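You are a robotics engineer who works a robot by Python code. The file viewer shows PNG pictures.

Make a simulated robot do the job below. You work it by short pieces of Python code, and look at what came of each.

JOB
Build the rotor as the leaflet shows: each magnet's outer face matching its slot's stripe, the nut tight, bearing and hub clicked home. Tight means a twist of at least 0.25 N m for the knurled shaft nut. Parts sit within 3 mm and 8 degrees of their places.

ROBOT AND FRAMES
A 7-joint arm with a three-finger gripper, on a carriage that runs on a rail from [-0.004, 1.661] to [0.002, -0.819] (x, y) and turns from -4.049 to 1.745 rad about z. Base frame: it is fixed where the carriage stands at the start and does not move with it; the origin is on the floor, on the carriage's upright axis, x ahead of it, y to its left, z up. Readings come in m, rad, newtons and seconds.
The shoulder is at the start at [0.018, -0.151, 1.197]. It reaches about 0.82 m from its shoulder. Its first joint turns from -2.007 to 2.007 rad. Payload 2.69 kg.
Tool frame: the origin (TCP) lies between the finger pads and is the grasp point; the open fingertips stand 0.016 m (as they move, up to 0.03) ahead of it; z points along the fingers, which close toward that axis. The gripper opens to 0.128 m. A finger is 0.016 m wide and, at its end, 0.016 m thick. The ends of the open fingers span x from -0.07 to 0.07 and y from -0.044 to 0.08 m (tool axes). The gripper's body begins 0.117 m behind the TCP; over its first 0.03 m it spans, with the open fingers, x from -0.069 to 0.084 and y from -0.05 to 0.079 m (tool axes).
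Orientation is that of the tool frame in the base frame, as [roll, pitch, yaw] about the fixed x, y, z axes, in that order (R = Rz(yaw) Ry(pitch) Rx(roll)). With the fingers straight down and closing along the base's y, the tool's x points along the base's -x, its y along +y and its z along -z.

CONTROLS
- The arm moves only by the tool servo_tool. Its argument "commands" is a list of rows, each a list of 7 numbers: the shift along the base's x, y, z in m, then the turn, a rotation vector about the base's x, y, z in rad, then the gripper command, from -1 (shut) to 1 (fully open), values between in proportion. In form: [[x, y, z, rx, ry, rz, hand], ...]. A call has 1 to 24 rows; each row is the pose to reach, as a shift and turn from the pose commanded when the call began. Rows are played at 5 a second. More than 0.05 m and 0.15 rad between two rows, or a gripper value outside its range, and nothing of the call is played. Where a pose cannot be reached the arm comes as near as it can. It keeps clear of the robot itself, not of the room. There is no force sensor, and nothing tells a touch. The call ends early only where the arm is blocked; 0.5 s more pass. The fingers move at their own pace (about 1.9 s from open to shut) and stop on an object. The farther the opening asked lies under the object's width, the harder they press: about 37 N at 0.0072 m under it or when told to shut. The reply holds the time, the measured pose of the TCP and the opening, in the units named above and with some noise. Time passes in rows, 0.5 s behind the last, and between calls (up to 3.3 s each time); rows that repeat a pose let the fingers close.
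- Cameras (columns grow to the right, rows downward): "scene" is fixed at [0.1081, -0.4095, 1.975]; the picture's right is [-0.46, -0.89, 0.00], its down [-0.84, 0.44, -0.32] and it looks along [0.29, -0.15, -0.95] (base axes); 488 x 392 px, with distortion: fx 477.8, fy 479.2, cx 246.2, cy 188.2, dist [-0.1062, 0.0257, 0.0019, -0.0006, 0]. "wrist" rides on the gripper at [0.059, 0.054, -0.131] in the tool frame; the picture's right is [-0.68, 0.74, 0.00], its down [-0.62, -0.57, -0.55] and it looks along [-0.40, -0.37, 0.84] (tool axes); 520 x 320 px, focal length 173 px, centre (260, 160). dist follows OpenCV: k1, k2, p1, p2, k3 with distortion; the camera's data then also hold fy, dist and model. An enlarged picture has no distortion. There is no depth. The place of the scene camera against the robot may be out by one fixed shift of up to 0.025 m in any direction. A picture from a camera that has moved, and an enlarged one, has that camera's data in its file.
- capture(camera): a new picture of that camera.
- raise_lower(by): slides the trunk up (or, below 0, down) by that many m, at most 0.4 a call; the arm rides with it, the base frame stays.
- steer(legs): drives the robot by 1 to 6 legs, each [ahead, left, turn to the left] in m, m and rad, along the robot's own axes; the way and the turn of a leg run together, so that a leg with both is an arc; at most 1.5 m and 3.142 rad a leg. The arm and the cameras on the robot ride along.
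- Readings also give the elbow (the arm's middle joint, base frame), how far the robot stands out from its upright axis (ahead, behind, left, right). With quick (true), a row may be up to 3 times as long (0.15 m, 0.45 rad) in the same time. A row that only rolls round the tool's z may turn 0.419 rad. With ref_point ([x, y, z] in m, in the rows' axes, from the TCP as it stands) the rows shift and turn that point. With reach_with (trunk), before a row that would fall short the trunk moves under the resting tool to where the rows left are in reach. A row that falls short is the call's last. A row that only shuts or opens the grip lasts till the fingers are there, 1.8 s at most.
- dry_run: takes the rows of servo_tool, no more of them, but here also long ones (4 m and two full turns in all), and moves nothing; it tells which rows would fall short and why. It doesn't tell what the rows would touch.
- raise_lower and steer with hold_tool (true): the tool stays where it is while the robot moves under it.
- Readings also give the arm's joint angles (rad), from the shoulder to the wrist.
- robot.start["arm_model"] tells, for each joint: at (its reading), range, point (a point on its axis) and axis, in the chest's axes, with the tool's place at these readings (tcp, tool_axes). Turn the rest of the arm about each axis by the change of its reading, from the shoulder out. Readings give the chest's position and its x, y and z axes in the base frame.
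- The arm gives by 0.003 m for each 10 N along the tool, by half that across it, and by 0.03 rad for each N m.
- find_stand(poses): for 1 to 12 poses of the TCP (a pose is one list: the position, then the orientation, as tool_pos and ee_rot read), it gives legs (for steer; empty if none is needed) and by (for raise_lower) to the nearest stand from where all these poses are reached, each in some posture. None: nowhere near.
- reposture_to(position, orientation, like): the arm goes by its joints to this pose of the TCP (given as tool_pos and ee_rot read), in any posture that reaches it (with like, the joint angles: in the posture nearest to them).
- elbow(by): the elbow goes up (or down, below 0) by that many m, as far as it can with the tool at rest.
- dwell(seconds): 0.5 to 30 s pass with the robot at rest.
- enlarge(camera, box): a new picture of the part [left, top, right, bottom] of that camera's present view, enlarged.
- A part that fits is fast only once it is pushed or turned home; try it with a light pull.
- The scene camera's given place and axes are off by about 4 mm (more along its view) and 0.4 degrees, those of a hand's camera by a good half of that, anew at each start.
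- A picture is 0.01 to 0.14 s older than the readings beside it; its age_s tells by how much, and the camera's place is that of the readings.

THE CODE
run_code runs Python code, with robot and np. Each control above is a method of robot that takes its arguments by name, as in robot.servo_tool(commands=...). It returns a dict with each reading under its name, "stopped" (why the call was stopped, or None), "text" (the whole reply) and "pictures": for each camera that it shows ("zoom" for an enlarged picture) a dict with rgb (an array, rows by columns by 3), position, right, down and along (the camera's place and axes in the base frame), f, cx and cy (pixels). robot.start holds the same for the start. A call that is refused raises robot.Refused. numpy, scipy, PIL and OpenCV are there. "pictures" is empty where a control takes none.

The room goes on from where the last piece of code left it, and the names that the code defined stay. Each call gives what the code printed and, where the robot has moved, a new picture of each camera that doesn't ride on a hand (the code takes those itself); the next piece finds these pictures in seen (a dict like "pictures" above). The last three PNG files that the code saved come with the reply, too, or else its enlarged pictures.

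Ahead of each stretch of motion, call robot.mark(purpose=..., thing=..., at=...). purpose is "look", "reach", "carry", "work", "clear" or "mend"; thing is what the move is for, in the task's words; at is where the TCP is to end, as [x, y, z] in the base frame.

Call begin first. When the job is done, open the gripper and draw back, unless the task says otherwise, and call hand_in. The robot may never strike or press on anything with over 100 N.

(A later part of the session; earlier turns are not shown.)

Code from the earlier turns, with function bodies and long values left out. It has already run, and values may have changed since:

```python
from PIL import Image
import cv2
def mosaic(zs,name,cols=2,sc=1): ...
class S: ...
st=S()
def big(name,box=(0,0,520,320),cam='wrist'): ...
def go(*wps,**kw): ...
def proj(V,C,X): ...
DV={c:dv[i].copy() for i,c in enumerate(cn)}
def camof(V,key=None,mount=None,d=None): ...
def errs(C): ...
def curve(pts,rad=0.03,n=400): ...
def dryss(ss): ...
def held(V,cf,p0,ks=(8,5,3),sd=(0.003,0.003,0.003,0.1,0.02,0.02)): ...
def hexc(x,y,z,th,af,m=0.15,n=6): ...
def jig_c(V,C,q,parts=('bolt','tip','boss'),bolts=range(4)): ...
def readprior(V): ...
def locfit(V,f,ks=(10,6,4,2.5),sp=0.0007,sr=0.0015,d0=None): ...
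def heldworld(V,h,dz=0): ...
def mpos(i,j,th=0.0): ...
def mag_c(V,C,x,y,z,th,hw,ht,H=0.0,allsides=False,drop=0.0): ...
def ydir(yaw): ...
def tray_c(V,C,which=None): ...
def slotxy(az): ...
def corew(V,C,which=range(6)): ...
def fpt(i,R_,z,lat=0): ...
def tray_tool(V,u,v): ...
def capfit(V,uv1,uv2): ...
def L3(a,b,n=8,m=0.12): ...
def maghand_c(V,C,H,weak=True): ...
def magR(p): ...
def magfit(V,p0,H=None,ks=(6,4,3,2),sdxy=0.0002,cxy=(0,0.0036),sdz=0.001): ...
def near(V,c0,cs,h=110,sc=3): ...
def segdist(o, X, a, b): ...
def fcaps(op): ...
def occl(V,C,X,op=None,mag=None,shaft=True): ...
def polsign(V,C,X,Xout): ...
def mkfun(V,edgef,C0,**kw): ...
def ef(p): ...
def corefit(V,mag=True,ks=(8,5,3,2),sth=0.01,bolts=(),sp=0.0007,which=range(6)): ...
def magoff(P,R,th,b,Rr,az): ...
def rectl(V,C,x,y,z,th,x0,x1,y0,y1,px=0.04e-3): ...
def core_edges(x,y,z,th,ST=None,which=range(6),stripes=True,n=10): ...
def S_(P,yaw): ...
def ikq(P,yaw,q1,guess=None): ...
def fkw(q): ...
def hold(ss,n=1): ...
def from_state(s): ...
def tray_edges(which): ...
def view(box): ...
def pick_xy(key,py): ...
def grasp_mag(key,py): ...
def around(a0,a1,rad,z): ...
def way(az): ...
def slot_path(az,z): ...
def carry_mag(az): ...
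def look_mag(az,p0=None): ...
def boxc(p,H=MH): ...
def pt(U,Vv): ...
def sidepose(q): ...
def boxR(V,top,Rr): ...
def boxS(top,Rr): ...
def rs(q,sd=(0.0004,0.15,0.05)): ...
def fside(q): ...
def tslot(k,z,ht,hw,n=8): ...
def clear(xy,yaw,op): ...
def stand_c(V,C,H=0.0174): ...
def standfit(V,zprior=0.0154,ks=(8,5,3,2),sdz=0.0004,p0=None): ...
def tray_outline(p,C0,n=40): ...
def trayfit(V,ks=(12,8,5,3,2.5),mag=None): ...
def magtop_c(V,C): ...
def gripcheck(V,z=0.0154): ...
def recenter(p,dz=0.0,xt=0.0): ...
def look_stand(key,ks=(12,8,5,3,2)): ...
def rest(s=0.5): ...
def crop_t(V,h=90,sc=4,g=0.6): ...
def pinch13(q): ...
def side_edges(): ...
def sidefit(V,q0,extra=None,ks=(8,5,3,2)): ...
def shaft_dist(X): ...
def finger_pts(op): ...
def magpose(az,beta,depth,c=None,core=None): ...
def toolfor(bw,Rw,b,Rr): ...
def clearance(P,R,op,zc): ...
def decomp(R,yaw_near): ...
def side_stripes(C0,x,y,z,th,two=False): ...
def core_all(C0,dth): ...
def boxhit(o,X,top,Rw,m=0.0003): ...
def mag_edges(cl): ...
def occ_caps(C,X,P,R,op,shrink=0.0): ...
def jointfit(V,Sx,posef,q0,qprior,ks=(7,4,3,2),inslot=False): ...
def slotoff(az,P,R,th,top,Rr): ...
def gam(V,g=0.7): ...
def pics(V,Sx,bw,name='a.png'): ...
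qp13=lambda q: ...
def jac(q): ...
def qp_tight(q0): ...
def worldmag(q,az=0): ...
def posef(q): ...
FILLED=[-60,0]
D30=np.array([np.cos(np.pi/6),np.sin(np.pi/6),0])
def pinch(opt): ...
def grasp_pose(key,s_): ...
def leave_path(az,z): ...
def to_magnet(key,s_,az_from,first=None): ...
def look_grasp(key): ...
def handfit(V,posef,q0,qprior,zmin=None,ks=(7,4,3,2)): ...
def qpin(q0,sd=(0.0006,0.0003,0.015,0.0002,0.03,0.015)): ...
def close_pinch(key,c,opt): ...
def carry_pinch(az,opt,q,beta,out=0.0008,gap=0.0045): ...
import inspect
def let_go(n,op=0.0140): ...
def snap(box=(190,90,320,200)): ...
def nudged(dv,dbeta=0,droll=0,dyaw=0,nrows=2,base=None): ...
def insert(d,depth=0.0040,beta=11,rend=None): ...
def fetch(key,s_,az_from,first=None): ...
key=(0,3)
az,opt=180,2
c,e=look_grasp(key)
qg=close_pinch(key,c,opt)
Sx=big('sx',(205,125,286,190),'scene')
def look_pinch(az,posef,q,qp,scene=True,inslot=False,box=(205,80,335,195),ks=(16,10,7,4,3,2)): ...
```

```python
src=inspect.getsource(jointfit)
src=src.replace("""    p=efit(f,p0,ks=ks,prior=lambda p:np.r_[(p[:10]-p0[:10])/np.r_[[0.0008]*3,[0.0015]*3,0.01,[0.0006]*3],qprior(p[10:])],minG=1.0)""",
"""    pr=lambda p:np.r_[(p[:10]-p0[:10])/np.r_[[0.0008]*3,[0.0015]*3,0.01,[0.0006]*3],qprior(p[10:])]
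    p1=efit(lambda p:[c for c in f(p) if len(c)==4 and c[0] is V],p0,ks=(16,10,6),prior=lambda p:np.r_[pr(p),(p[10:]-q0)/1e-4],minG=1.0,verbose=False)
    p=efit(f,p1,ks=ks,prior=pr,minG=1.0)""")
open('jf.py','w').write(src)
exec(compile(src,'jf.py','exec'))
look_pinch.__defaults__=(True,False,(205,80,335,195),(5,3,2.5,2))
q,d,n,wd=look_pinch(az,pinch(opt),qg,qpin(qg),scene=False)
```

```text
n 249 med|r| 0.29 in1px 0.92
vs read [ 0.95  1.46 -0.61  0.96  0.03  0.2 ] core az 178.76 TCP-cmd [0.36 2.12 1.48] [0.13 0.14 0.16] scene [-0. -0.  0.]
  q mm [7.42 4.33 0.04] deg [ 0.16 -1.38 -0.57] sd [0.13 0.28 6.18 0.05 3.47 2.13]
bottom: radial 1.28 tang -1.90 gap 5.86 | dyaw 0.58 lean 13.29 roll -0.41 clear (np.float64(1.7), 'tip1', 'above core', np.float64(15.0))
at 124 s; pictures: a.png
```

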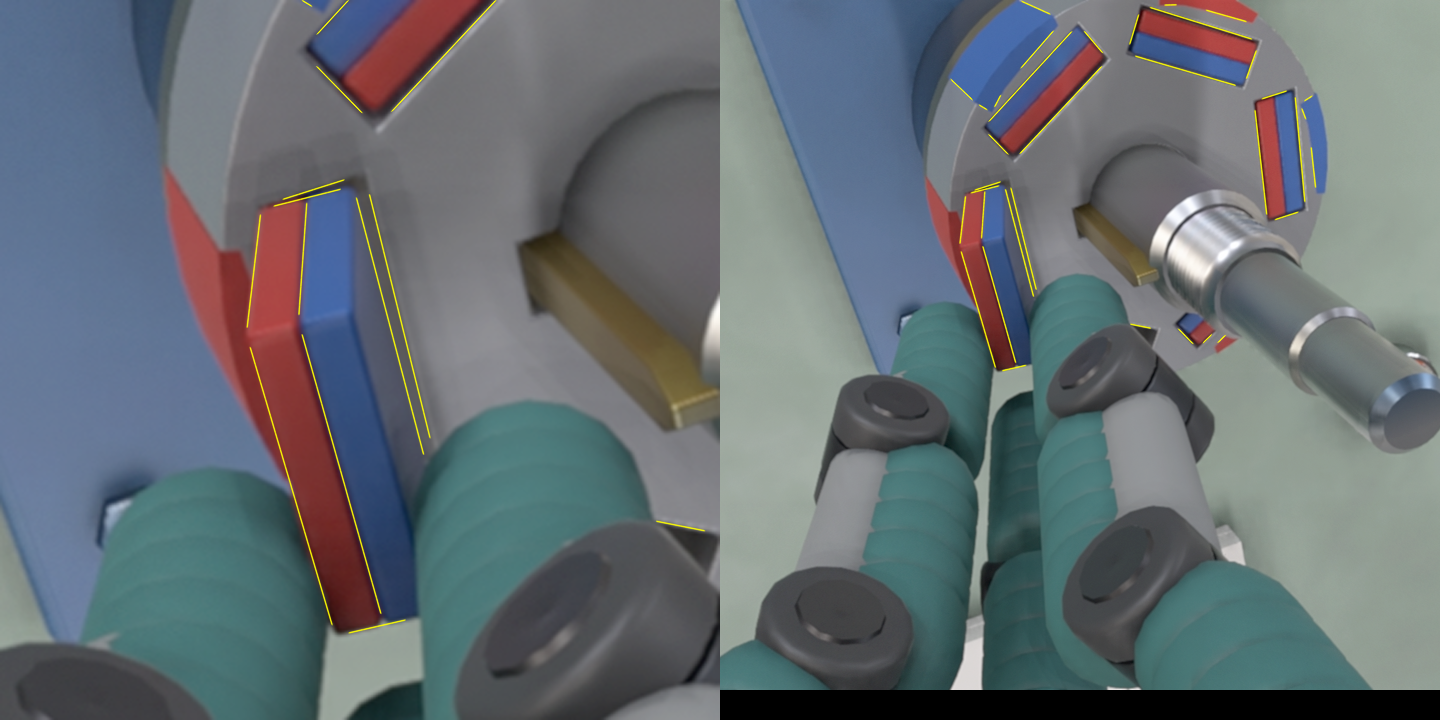

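```python
go(nudged([-0.0009,0.0017,-0.0037],dbeta=0.6,droll=0.3,dyaw=-0.5));rest();q,d,n,wd=look_pinch(az,pinch(opt),q,qpin(q),scene=False)
```

```text
t 124.7 pos [0.433, -0.6214, 1.0059] rot [2.92, 0.123, 2.039] open 0.0105 q [0.918, -1.513, 0.044, 2.232, -0.436, 0.778, 1.635] chest [0.0016, -0.6254, 1.1158]  
t 125.2 pos [0.433, -0.6215, 1.0058] rot [2.92, 0.123, 2.039] open 0.0105 q [0.918, -1.513, 0.044, 2.232, -0.436, 0.778, 1.635] chest [0.0017, -0.6254, 1.1158]  
n 227 med|r| 0.23 in1px 0.93
vs read [ 0.87  0.67 -0.21  0.48  0.01  0.01] core az 178.94 TCP-cmd [0.82 1.72 0.1 ] [0.03 0.1  0.34] scene [-0.  0. -0.]
  q mm [7.47 4.39 0.08] deg [ 0.09 -1.2  -0.63] sd [0.13 0.28 5.89 0.05 3.43 2.15]
bottom: radial -0.02 tang 0.07 gap 0.82 | dyaw -0.15 lean 13.86 roll -0.26 clear (np.float64(1.61), 'tip1', 'above core', np.float64(9.7))
at 125 s; pictures: scene, a.png
```

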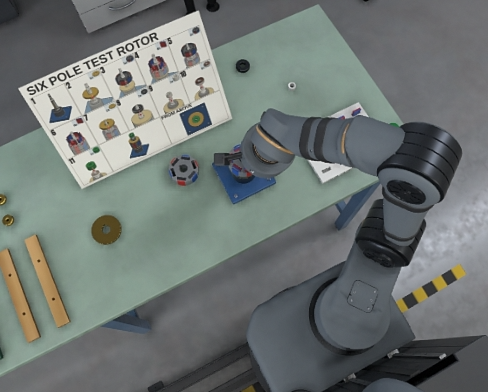

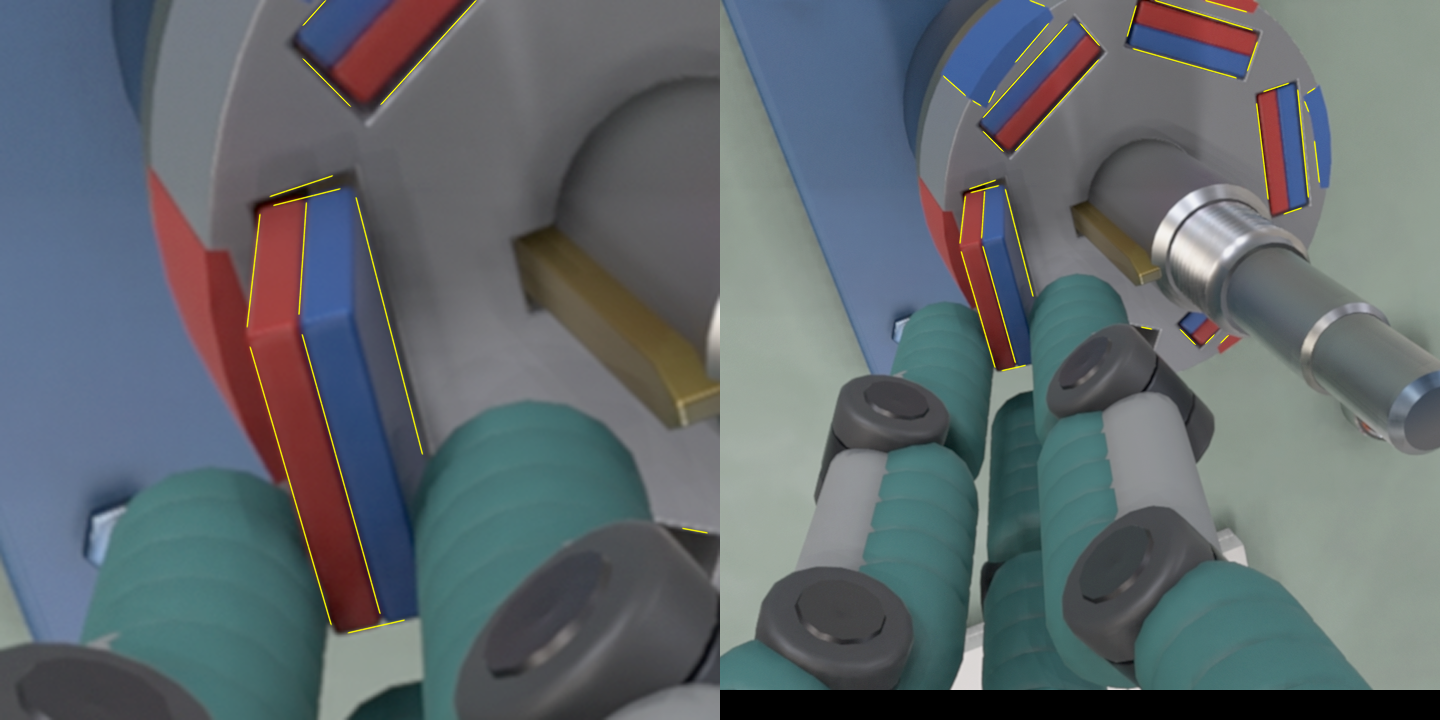

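```python
insert(d,depth=0.0031,beta=14,rend=-0.0004);q,d,n,wd=look_pinch(az,pinch(opt),q,qpin(q),scene=False,inslot=True)
```

```text
t 126.2 pos [0.4333, -0.6208, 1.0028] rot [2.92, 0.123, 2.039] open 0.0105 q [0.92, -1.511, 0.054, 2.239, -0.435, 0.759, 1.642] chest [0.0017, -0.6254, 1.1158]  
t 126.7 pos [0.4333, -0.6208, 1.0029] rot [2.92, 0.123, 2.039] open 0.0105 q [0.92, -1.511, 0.054, 2.239, -0.435, 0.759, 1.642] chest [0.0017, -0.6254, 1.1158]  
n 200 med|r| 0.32 in1px 0.88
vs read [ 1.65  0.17  0.18  0.67 -0.28 -0.09] core az 178.89 TCP-cmd [1.2  1.35 0.38] [0.06 0.1  0.27] scene [-0.  0. -0.]
  q mm [7.52 4.47 0.03] deg [-0.15 -1.32 -0.37] sd [ 0.16  0.28 13.74  0.07  4.81  5.68]
bottom: radial -0.90 tang 0.26 gap -2.68 | dyaw -0.05 lean 14.13 roll 0.00 clear (np.float64(1.13), 'tip1', 'above core', np.float64(6.1))
at 127 s; pictures: scene, a.png
```

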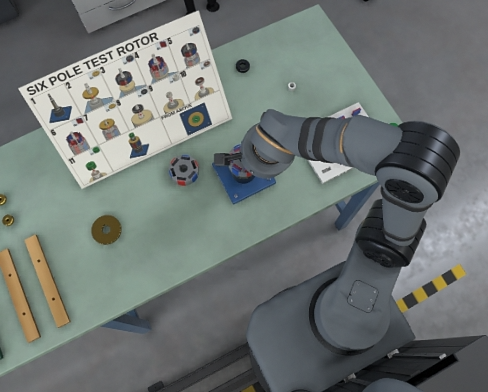

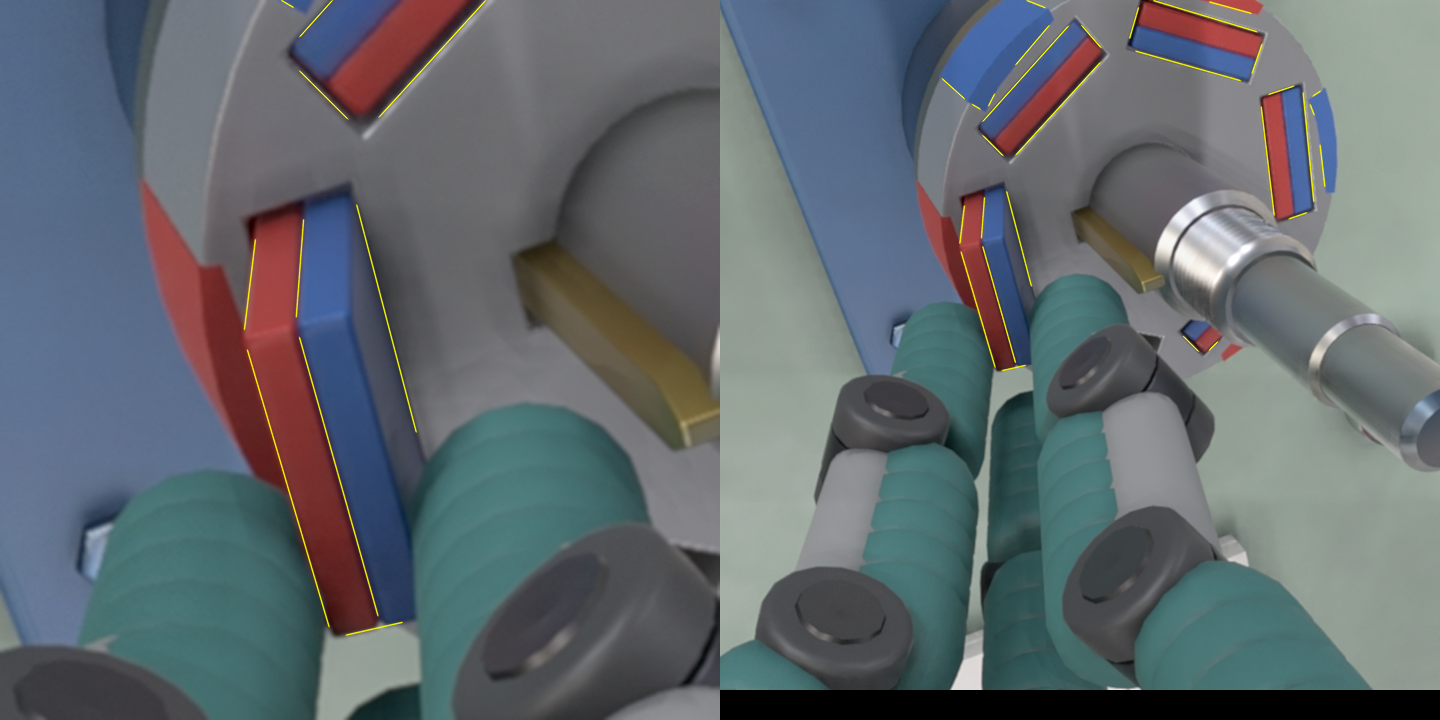

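```python
V=let_go(n,op=0.0138)
```

```text
t 127.2 pos [0.4332, -0.6213, 1.0029] rot [2.921, 0.123, 2.036] open 0.0133 q [0.92, -1.511, 0.054, 2.239, -0.435, 0.759, 1.642] chest [0.0016, -0.6256, 1.1158]  
t 128.5 pos [0.4286, -0.6211, 1.0243] rot [2.919, 0.124, 2.037] open 0.0133 q [0.908, -1.506, -0.003, 2.203, -0.442, 0.867, 1.587] chest [0.0017, -0.6254, 1.1158]
at 128 s; pictures: scene, a.png
```

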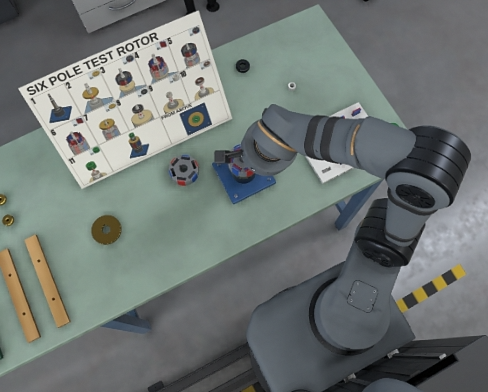

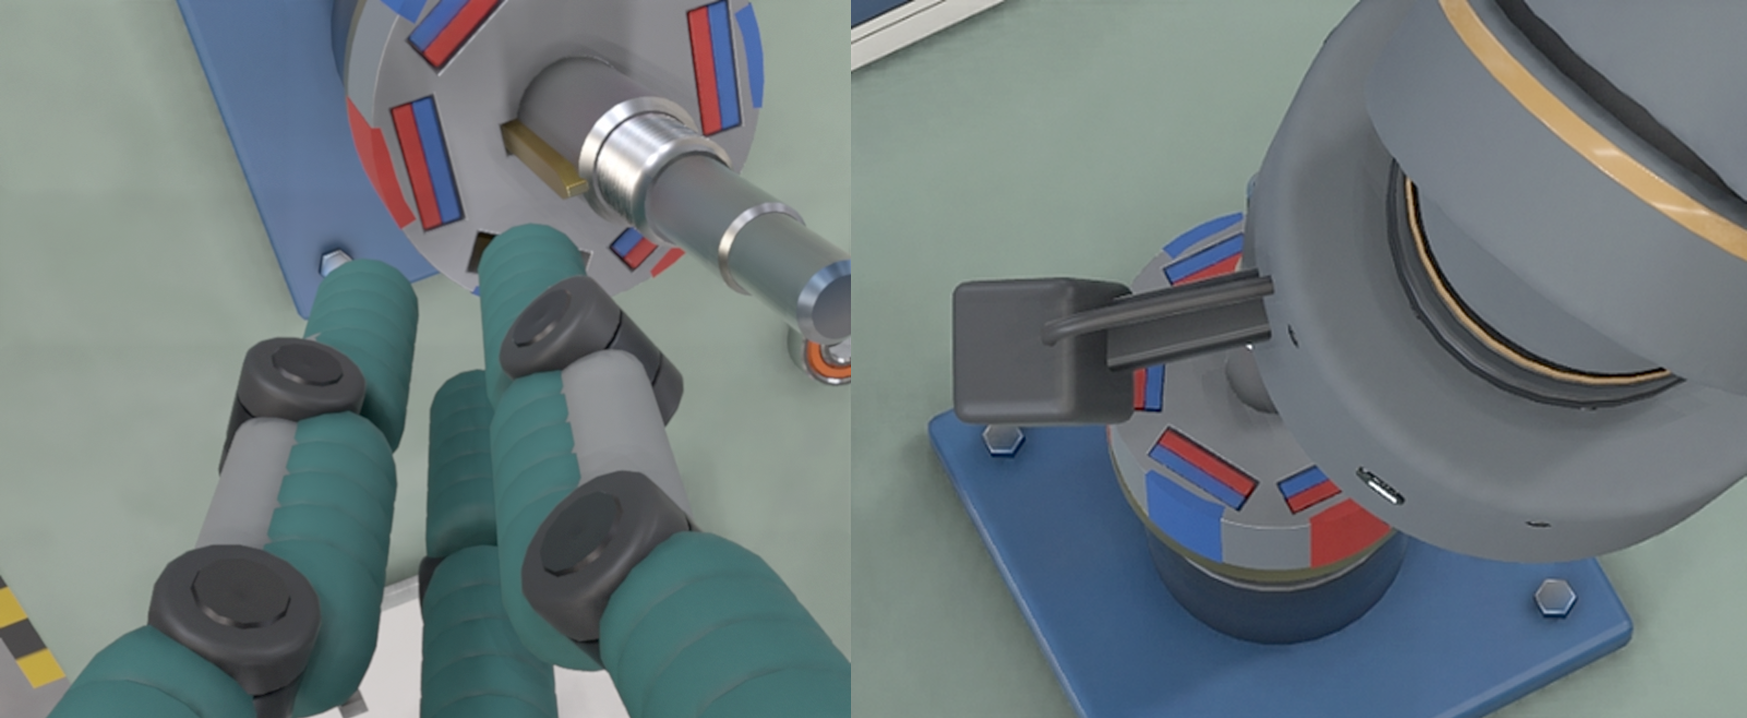

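```python
FILLED.append(180)
key=(0,1);az,opt=240,2
c=fetch(key,0.003,180)
```

```text
t 131.1 pos [0.3825, -0.8488, 0.9104] rot [-3.139, -0.004, 2.098] open 0.0207 q [1.375, -1.166, 0.407, 2.159, -0.173, 0.674, 0.642] chest [0.0015, -0.6253, 1.1163]  
t 131.6 pos [0.3826, -0.8488, 0.9104] rot [-3.139, -0.004, 2.098] open 0.0207 q [1.375, -1.166, 0.407, 2.159, -0.173, 0.672, 0.642] chest [0.0017, -0.6254, 1.1163]  
n 120 med|r| 0.24 in1px 0.93
vs readings [0.43 0.85 0.36 0.04 0.2  0.04] sd [0.05 0.07 0.1 ] TCP-cmd mm [1.05 3.34 1.37] deg [0.07 0.27 0.12]
magnet top in tool [ 5.71  2.19 17.58] s -0.36 normal -0.96 h 2.32
at 132 s; pictures: scene, a.png
```

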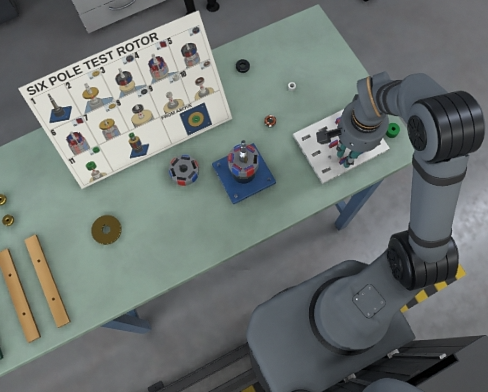

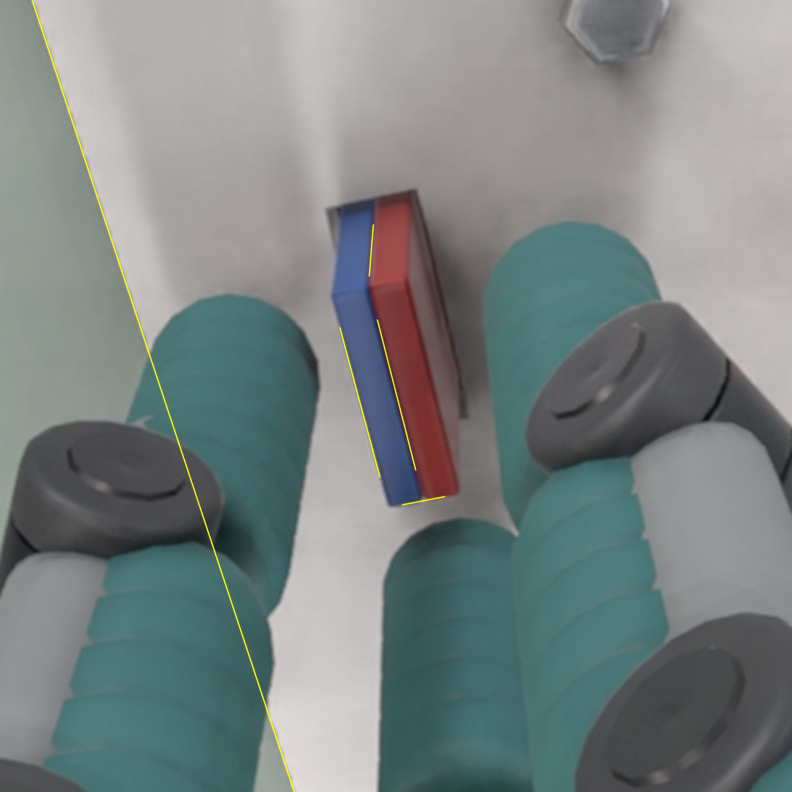

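```python
def trim(c,s_,h_=0.0044):
    want=(0.0064+s_)*D30+[0,0,0.0199-h_];go(dict(d=st.R@(c-want),n=1));return look_grasp(key)[0]
c=trim(c,0.003)
```

```text
t 132.2 pos [0.3822, -0.8534, 0.9068] rot [-3.139, -0.004, 2.098] open 0.0207 q [1.382, -1.159, 0.415, 2.157, -0.169, 0.663, 0.632] chest [0.0016, -0.6257, 1.1163]  
n 114 med|r| 0.25 in1px 0.95
vs readings [-0.58  1.88  1.13  0.27  0.3   0.63] sd [0.05 0.07 0.1 ] TCP-cmd mm [1.01 2.19 0.92] deg [0.13 0.3  0.1 ]
magnet top in tool [ 9.1   5.3  15.06] s 4.14 normal 0.04 h 4.84
at 132 s; pictures: scene, 731_zoom.png, 732_zoom.png, 733_zoom.png
```

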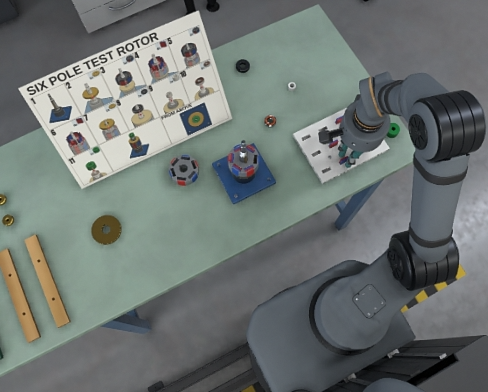

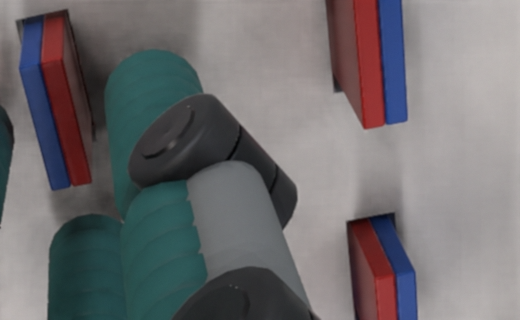

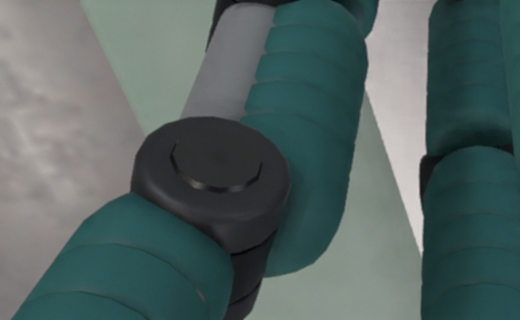

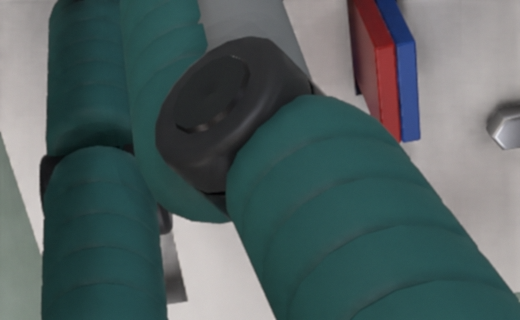

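```python
def square(qg): return abs(np.degrees(qg[2]))<3 and abs(np.degrees(qg[4]))<3 and abs(np.degrees(qg[5]))<3
qg=close_pinch(key,c,opt);Image.fromarray(handfit.im).save('b.png');assert square(qg)
carry_pinch(az,opt,qg,11);q,d,n,wd=look_pinch(az,pinch(opt),qg,qpin(qg),scene=False)
```

```text
t 132.9 pos [0.3823, -0.8534, 0.9068] rot [-3.141, -0.003, 2.096] open 0.0104 q [1.382, -1.159, 0.417, 2.157, -0.169, 0.663, 0.63] chest [0.0017, -0.6254, 1.1163]  
n 56 med|r| 0.18 in1px 1.00
  in hand: s,h,n [3.82 5.05 0.11] roll,az,pitch [-0.22  0.3   0.73] sd [ 0.17  0.28 13.71  0.06  4.48  6.71]
path clearance 27.38
t 136.0 pos [0.4645, -0.6417, 1.0084] rot [2.975, 0.098, 3.119] open 0.0104 q [1.035, -1.306, 0.209, 1.974, -0.075, 0.963, -0.103] chest [0.0018, -0.6254, 1.1163]  
t 136.5 pos [0.4642, -0.6419, 1.0086] rot [2.976, 0.1, 3.117] open 0.0104 q [1.037, -1.307, 0.208, 1.976, -0.075, 0.962, -0.103] chest [0.0017, -0.6254, 1.1163]  
n 237 med|r| 0.21 in1px 0.93
vs read [-0.12  0.21  0.78  0.39 -0.43  0.  ] core az 178.90 TCP-cmd [1.46 1.5  0.59] [0.13 0.04 0.02] scene [-0.  0. -0.]
  q mm [3.77 5.08 0.08] deg [-0.39  0.11  0.33] sd [0.14 0.27 6.74 0.05 3.56 2.38]
bottom: radial -1.31 tang 0.39 gap 5.16 | dyaw 0.15 lean 11.42 roll 0.27 clear (np.float64(0.81), 'tip1', 'above core', np.float64(14.2))
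at 136 s; pictures: scene, b.png, a.png
```

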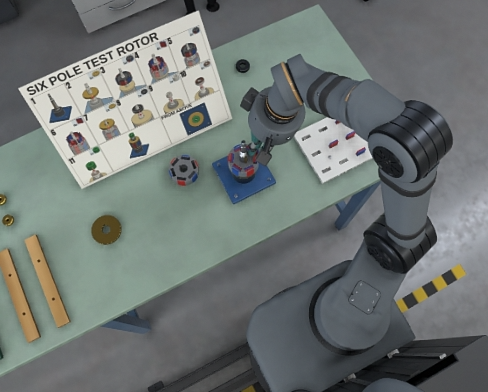

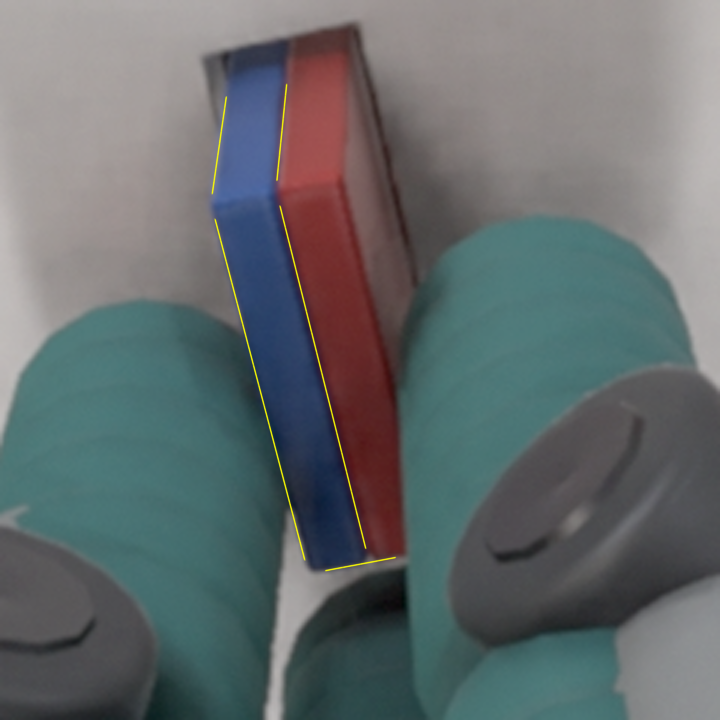

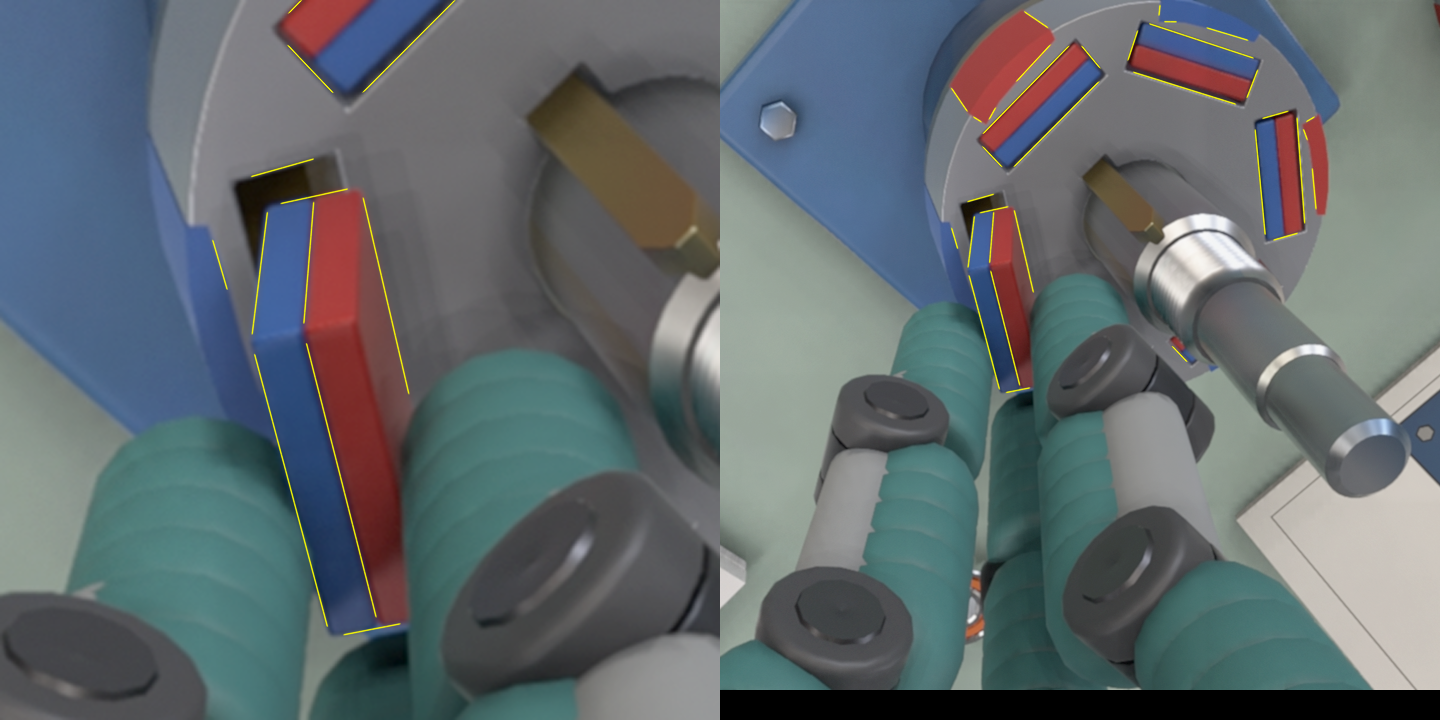

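```python
go(nudged([0.0013,-0.0003,-0.0034]));rest();q,d,n,wd=look_pinch(az,pinch(opt),q,qpin(q),scene=False)
```

```text
t 137.1 pos [0.4612, -0.644, 1.0067] rot [2.976, 0.1, 3.117] open 0.0104 q [1.044, -1.311, 0.211, 1.99, -0.066, 0.942, -0.103] chest [0.0017, -0.6254, 1.1163]  
t 137.6 pos [0.4611, -0.6439, 1.0068] rot [2.976, 0.1, 3.117] open 0.0104 q [1.044, -1.311, 0.211, 1.99, -0.066, 0.944, -0.103] chest [0.0017, -0.6254, 1.1163]  
n 236 med|r| 0.19 in1px 0.94
vs read [ 0.17  0.79 -0.03  0.44 -0.15 -0.02] core az 178.91 TCP-cmd [0.48 0.99 0.49] [ 0.07 -0.04  0.01] scene [-0. -0.  0.]
  q mm [3.81 5.13 0.06] deg [-0.21 -0.03  0.47] sd [0.14 0.27 6.44 0.05 3.58 2.19]
bottom: radial 0.89 tang -0.41 gap 1.70 | dyaw 0.28 lean 11.55 roll -0.01 clear (np.float64(2.85), 'tip1', 'above core', np.float64(10.7))
at 138 s; pictures: scene, a.png
```

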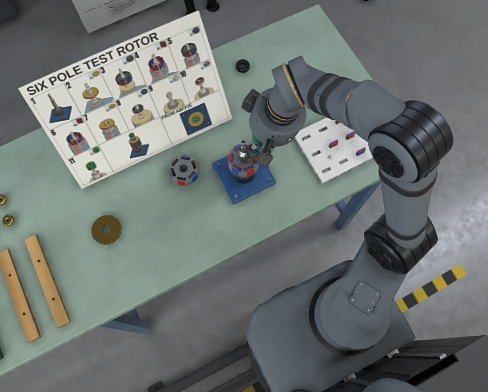

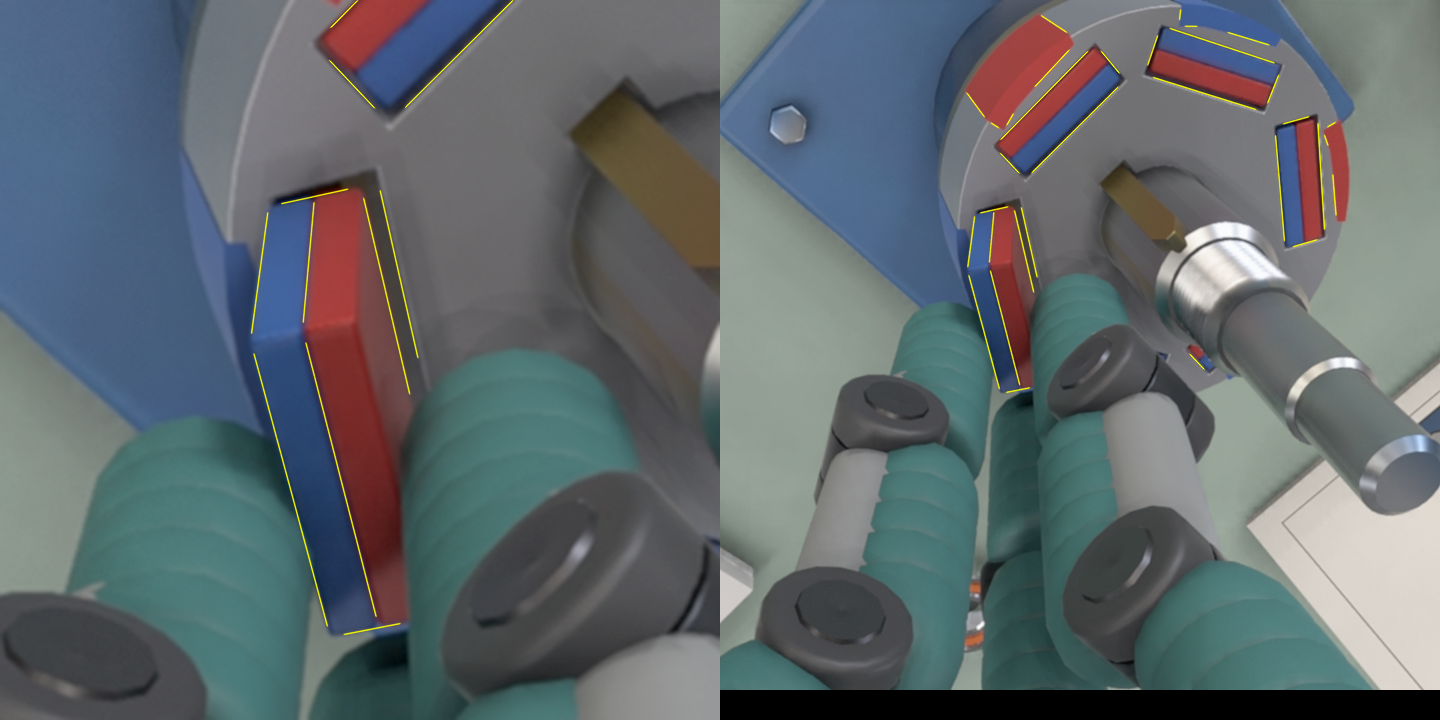

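```python
go(nudged([-0.0007,0.0003,-0.0010],nrows=1));rest();q,d,n,wd=look_pinch(az,pinch(opt),q,qpin(q),scene=False)
```

```text
t 138.1 pos [0.4599, -0.6429, 1.0056] rot [2.976, 0.1, 3.117] open 0.0104 q [1.044, -1.312, 0.213, 1.991, -0.065, 0.939, -0.103] chest [0.0017, -0.6254, 1.1163]  
t 138.6 pos [0.4598, -0.643, 1.0057] rot [2.976, 0.1, 3.117] open 0.0104 q [1.045, -1.312, 0.213, 1.991, -0.065, 0.939, -0.103] chest [0.0017, -0.6254, 1.1163]  
n 235 med|r| 0.24 in1px 0.94
vs read [ 0.88  0.05 -0.05  0.24 -0.38 -0.12] core az 178.85 TCP-cmd [-0.07  0.55  0.44] [ 0.1   0.03 -0.03] scene [-0. -0.  0.]
  q mm [3.95 5.21 0.06] deg [-1.03  0.19  0.5 ] sd [0.15 0.27 8.22 0.05 3.66 2.29]
bottom: radial 0.86 tang -0.78 gap 0.81 | dyaw 0.06 lean 11.57 roll 0.89 clear (np.float64(2.83), 'tip1', 'above core', np.float64(9.7))
at 139 s; pictures: scene, a.png
```

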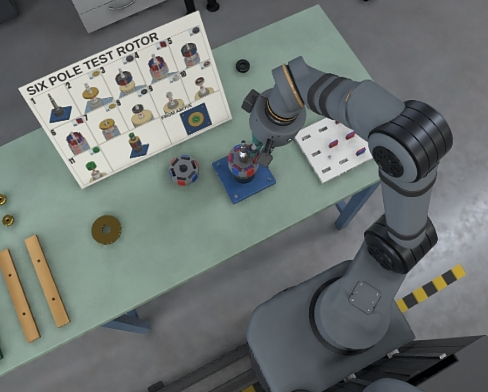

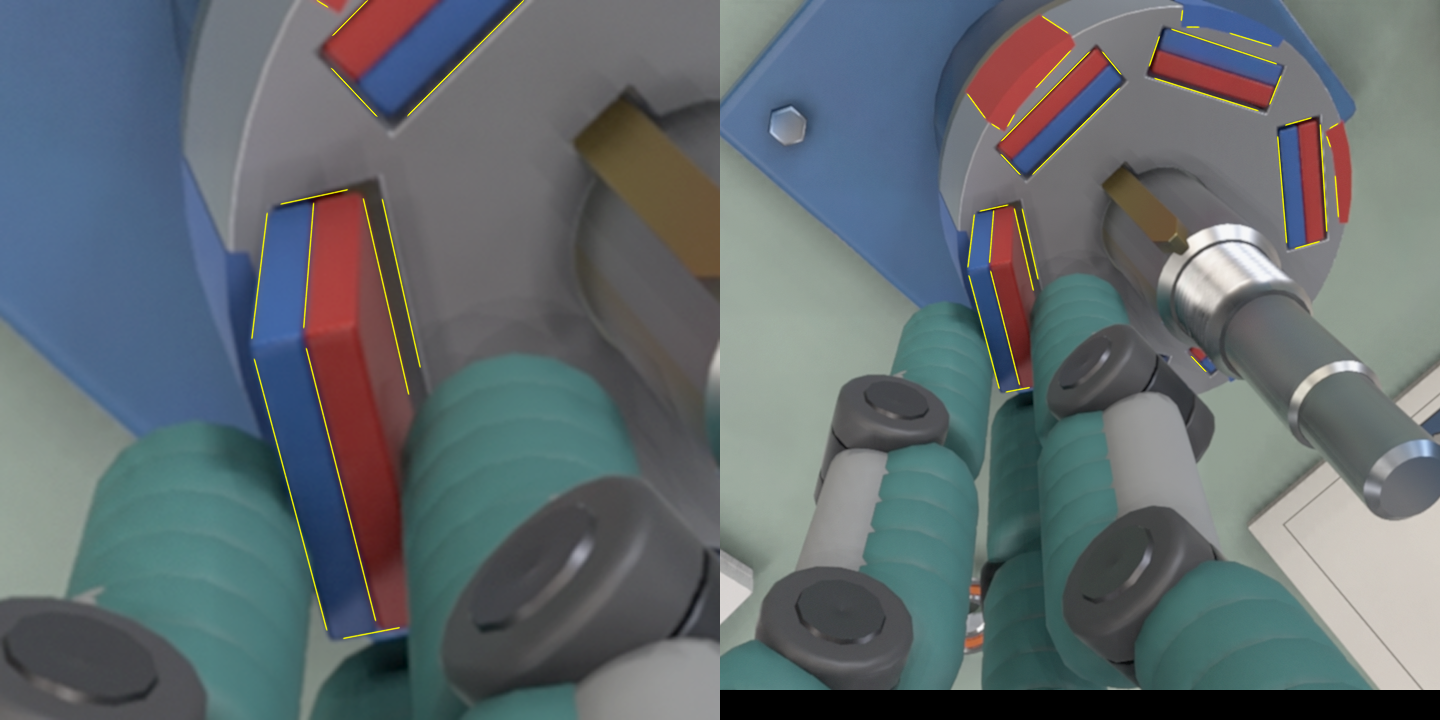

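```python
go(nudged([-0.0008,0.0005,0.0001],nrows=1));rest();q,d,n,wd=look_pinch(az,pinch(opt),qg,qpin(qg),scene=False)
```

```text
t 139.1 pos [0.4632, -0.6434, 1.0056] rot [2.976, 0.1, 3.117] open 0.0104 q [1.042, -1.309, 0.216, 1.986, -0.065, 0.941, -0.103] chest [0.0017, -0.6254, 1.1163]  
t 139.6 pos [0.4631, -0.6434, 1.0055] rot [2.976, 0.1, 3.117] open 0.0104 q [1.042, -1.309, 0.216, 1.986, -0.065, 0.941, -0.103] chest [0.0017, -0.6254, 1.1163]  
n 233 med|r| 0.27 in1px 0.92
vs read [ 0.24  1.21  0.02  0.43 -0.37 -0.02] core az 178.89 TCP-cmd [0.52 0.61 0.27] [ 0.05  0.02 -0.01] scene [0. 0. 0.]
  q mm [ 3.87  5.15 -0.01] deg [-0.2  -0.33  0.99] sd [0.15 0.27 6.89 0.05 4.3  3.13]
bottom: radial -0.49 tang 0.55 gap 0.64 | dyaw 0.58 lean 12.01 roll 0.03 clear (np.float64(1.88), 'tip1', 'above core', np.float64(9.6))
at 140 s; pictures: scene, a.png
```

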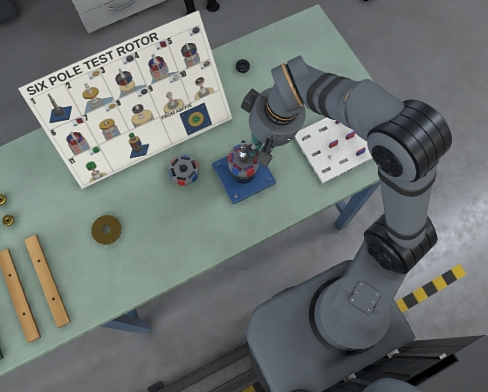

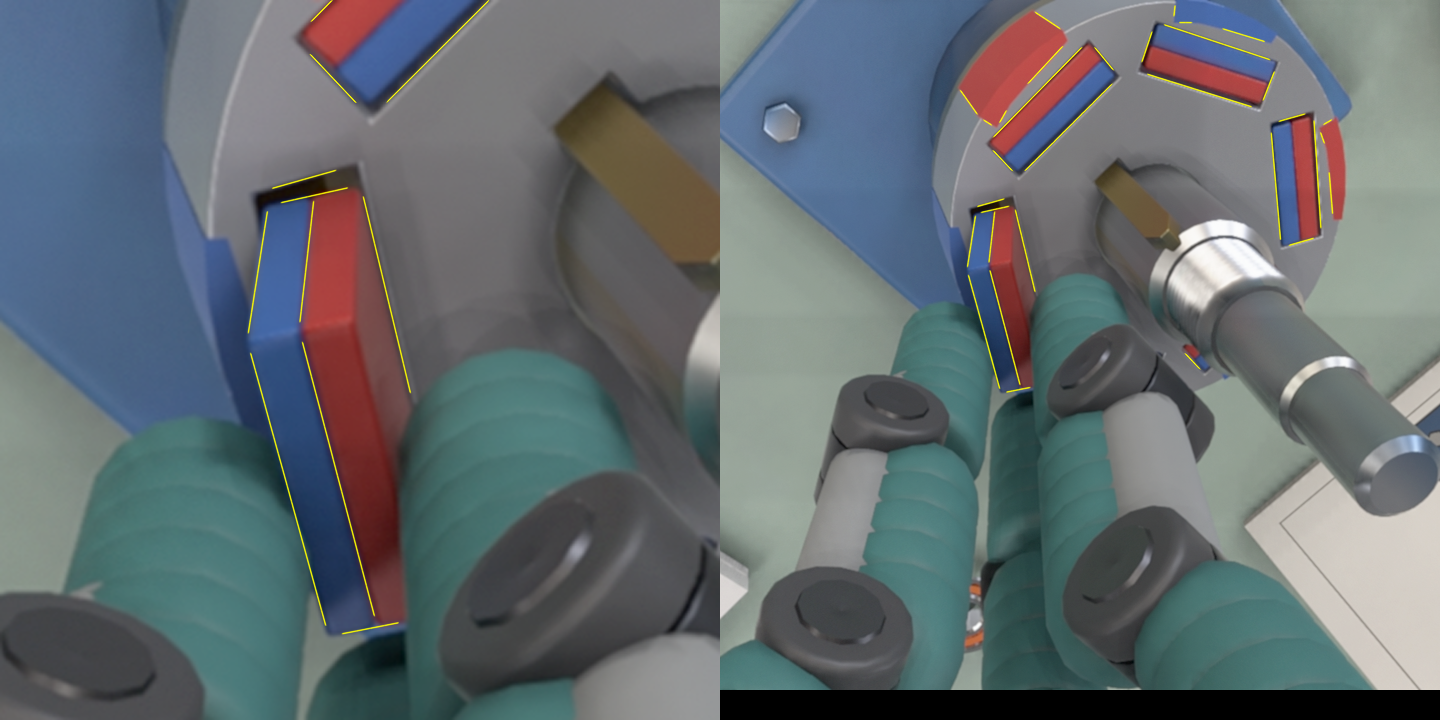

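```python
go(dict(d=0.0002*n-0.00045*wd+[0,0,-0.0012],n=2),dict(d=-0.0002*n+[0,0,-0.0030],n=2));rest();q,d,n,wd=look_pinch(az,pinch(opt),qg,qpin(qg),scene=False,inslot=True)
```

```text
t 140.8 pos [0.4627, -0.6419, 1.0003] rot [2.975, 0.1, 3.117] open 0.0104 q [1.044, -1.312, 0.227, 1.997, -0.052, 0.916, -0.101] chest [0.0017, -0.6253, 1.1163]  
t 141.3 pos [0.4627, -0.6419, 1.0002] rot [2.976, 0.1, 3.117] open 0.0104 q [1.044, -1.312, 0.227, 1.997, -0.052, 0.916, -0.101] chest [0.0017, -0.6253, 1.1163]  
n 201 med|r| 0.23 in1px 0.95
vs read [ 0.05  0.16 -0.13  0.21 -0.32 -0.02] core az 178.89 TCP-cmd [ 0.97  0.85 -0.77] [ 0.07 -0.05 -0.02] scene [ 0.  0. -0.]
  q mm [3.78 5.11 0.08] deg [-0.23  0.05  0.43] sd [ 0.17  0.28 13.75  0.06  4.87  5.97]
bottom: radial -0.73 tang 0.48 gap -4.68 | dyaw 0.20 lean 11.52 roll -0.00 clear (np.float64(1.41), 'tip1', 'above core', np.float64(4.4))
at 141 s; pictures: scene, a.png
```

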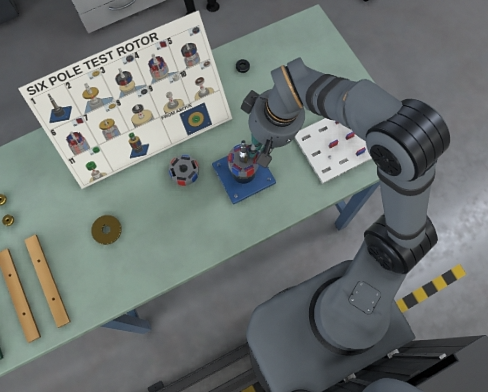

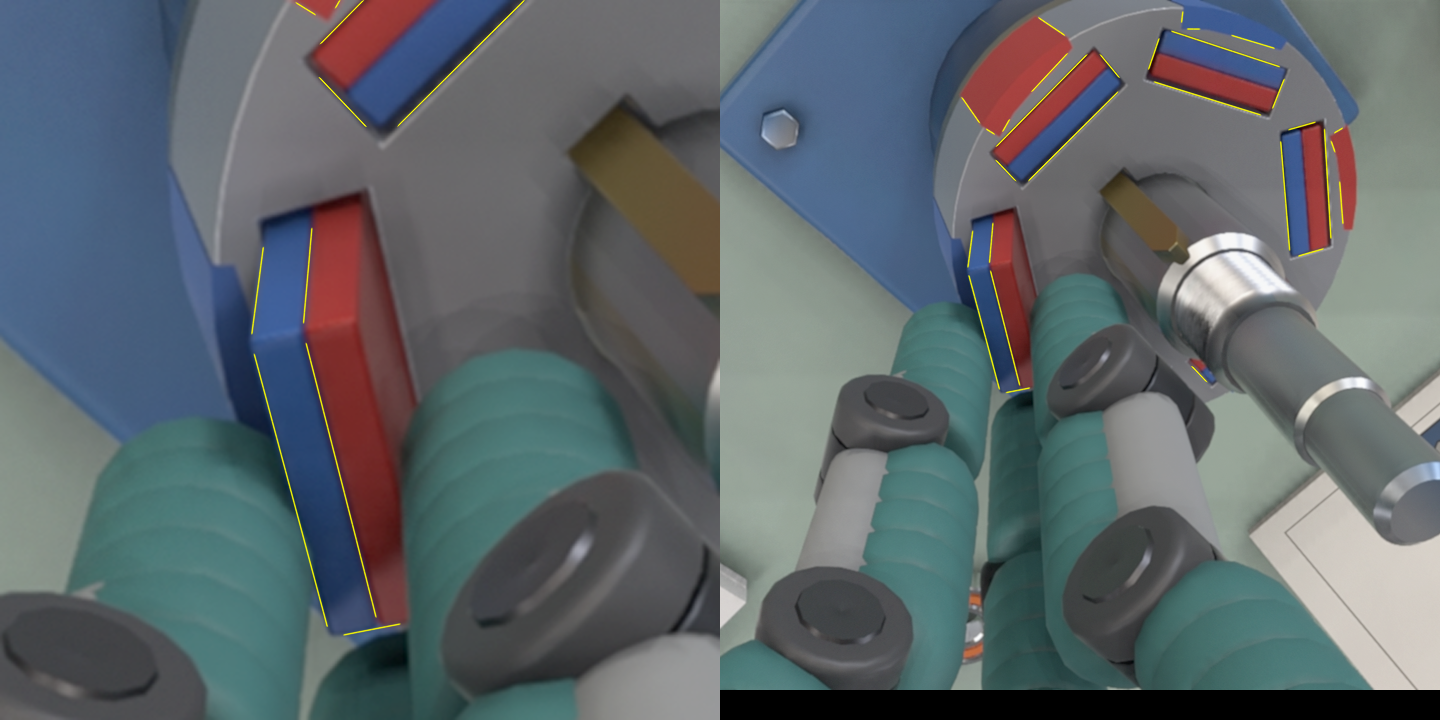

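```python
V=let_go(n,op=0.0140)
```

```text
t 142.0 pos [0.4627, -0.6423, 1.0002] rot [2.976, 0.1, 3.117] open 0.0128 q [1.045, -1.312, 0.227, 1.997, -0.054, 0.916, -0.101] chest [0.0017, -0.6254, 1.1163]  
t 143.2 pos [0.4616, -0.6448, 1.0237] rot [2.976, 0.101, 3.117] open 0.0128 q [1.031, -1.29, 0.176, 1.96, -0.096, 1.018, -0.119] chest [0.0016, -0.6253, 1.1163]
at 143 s; pictures: scene, a.png
```

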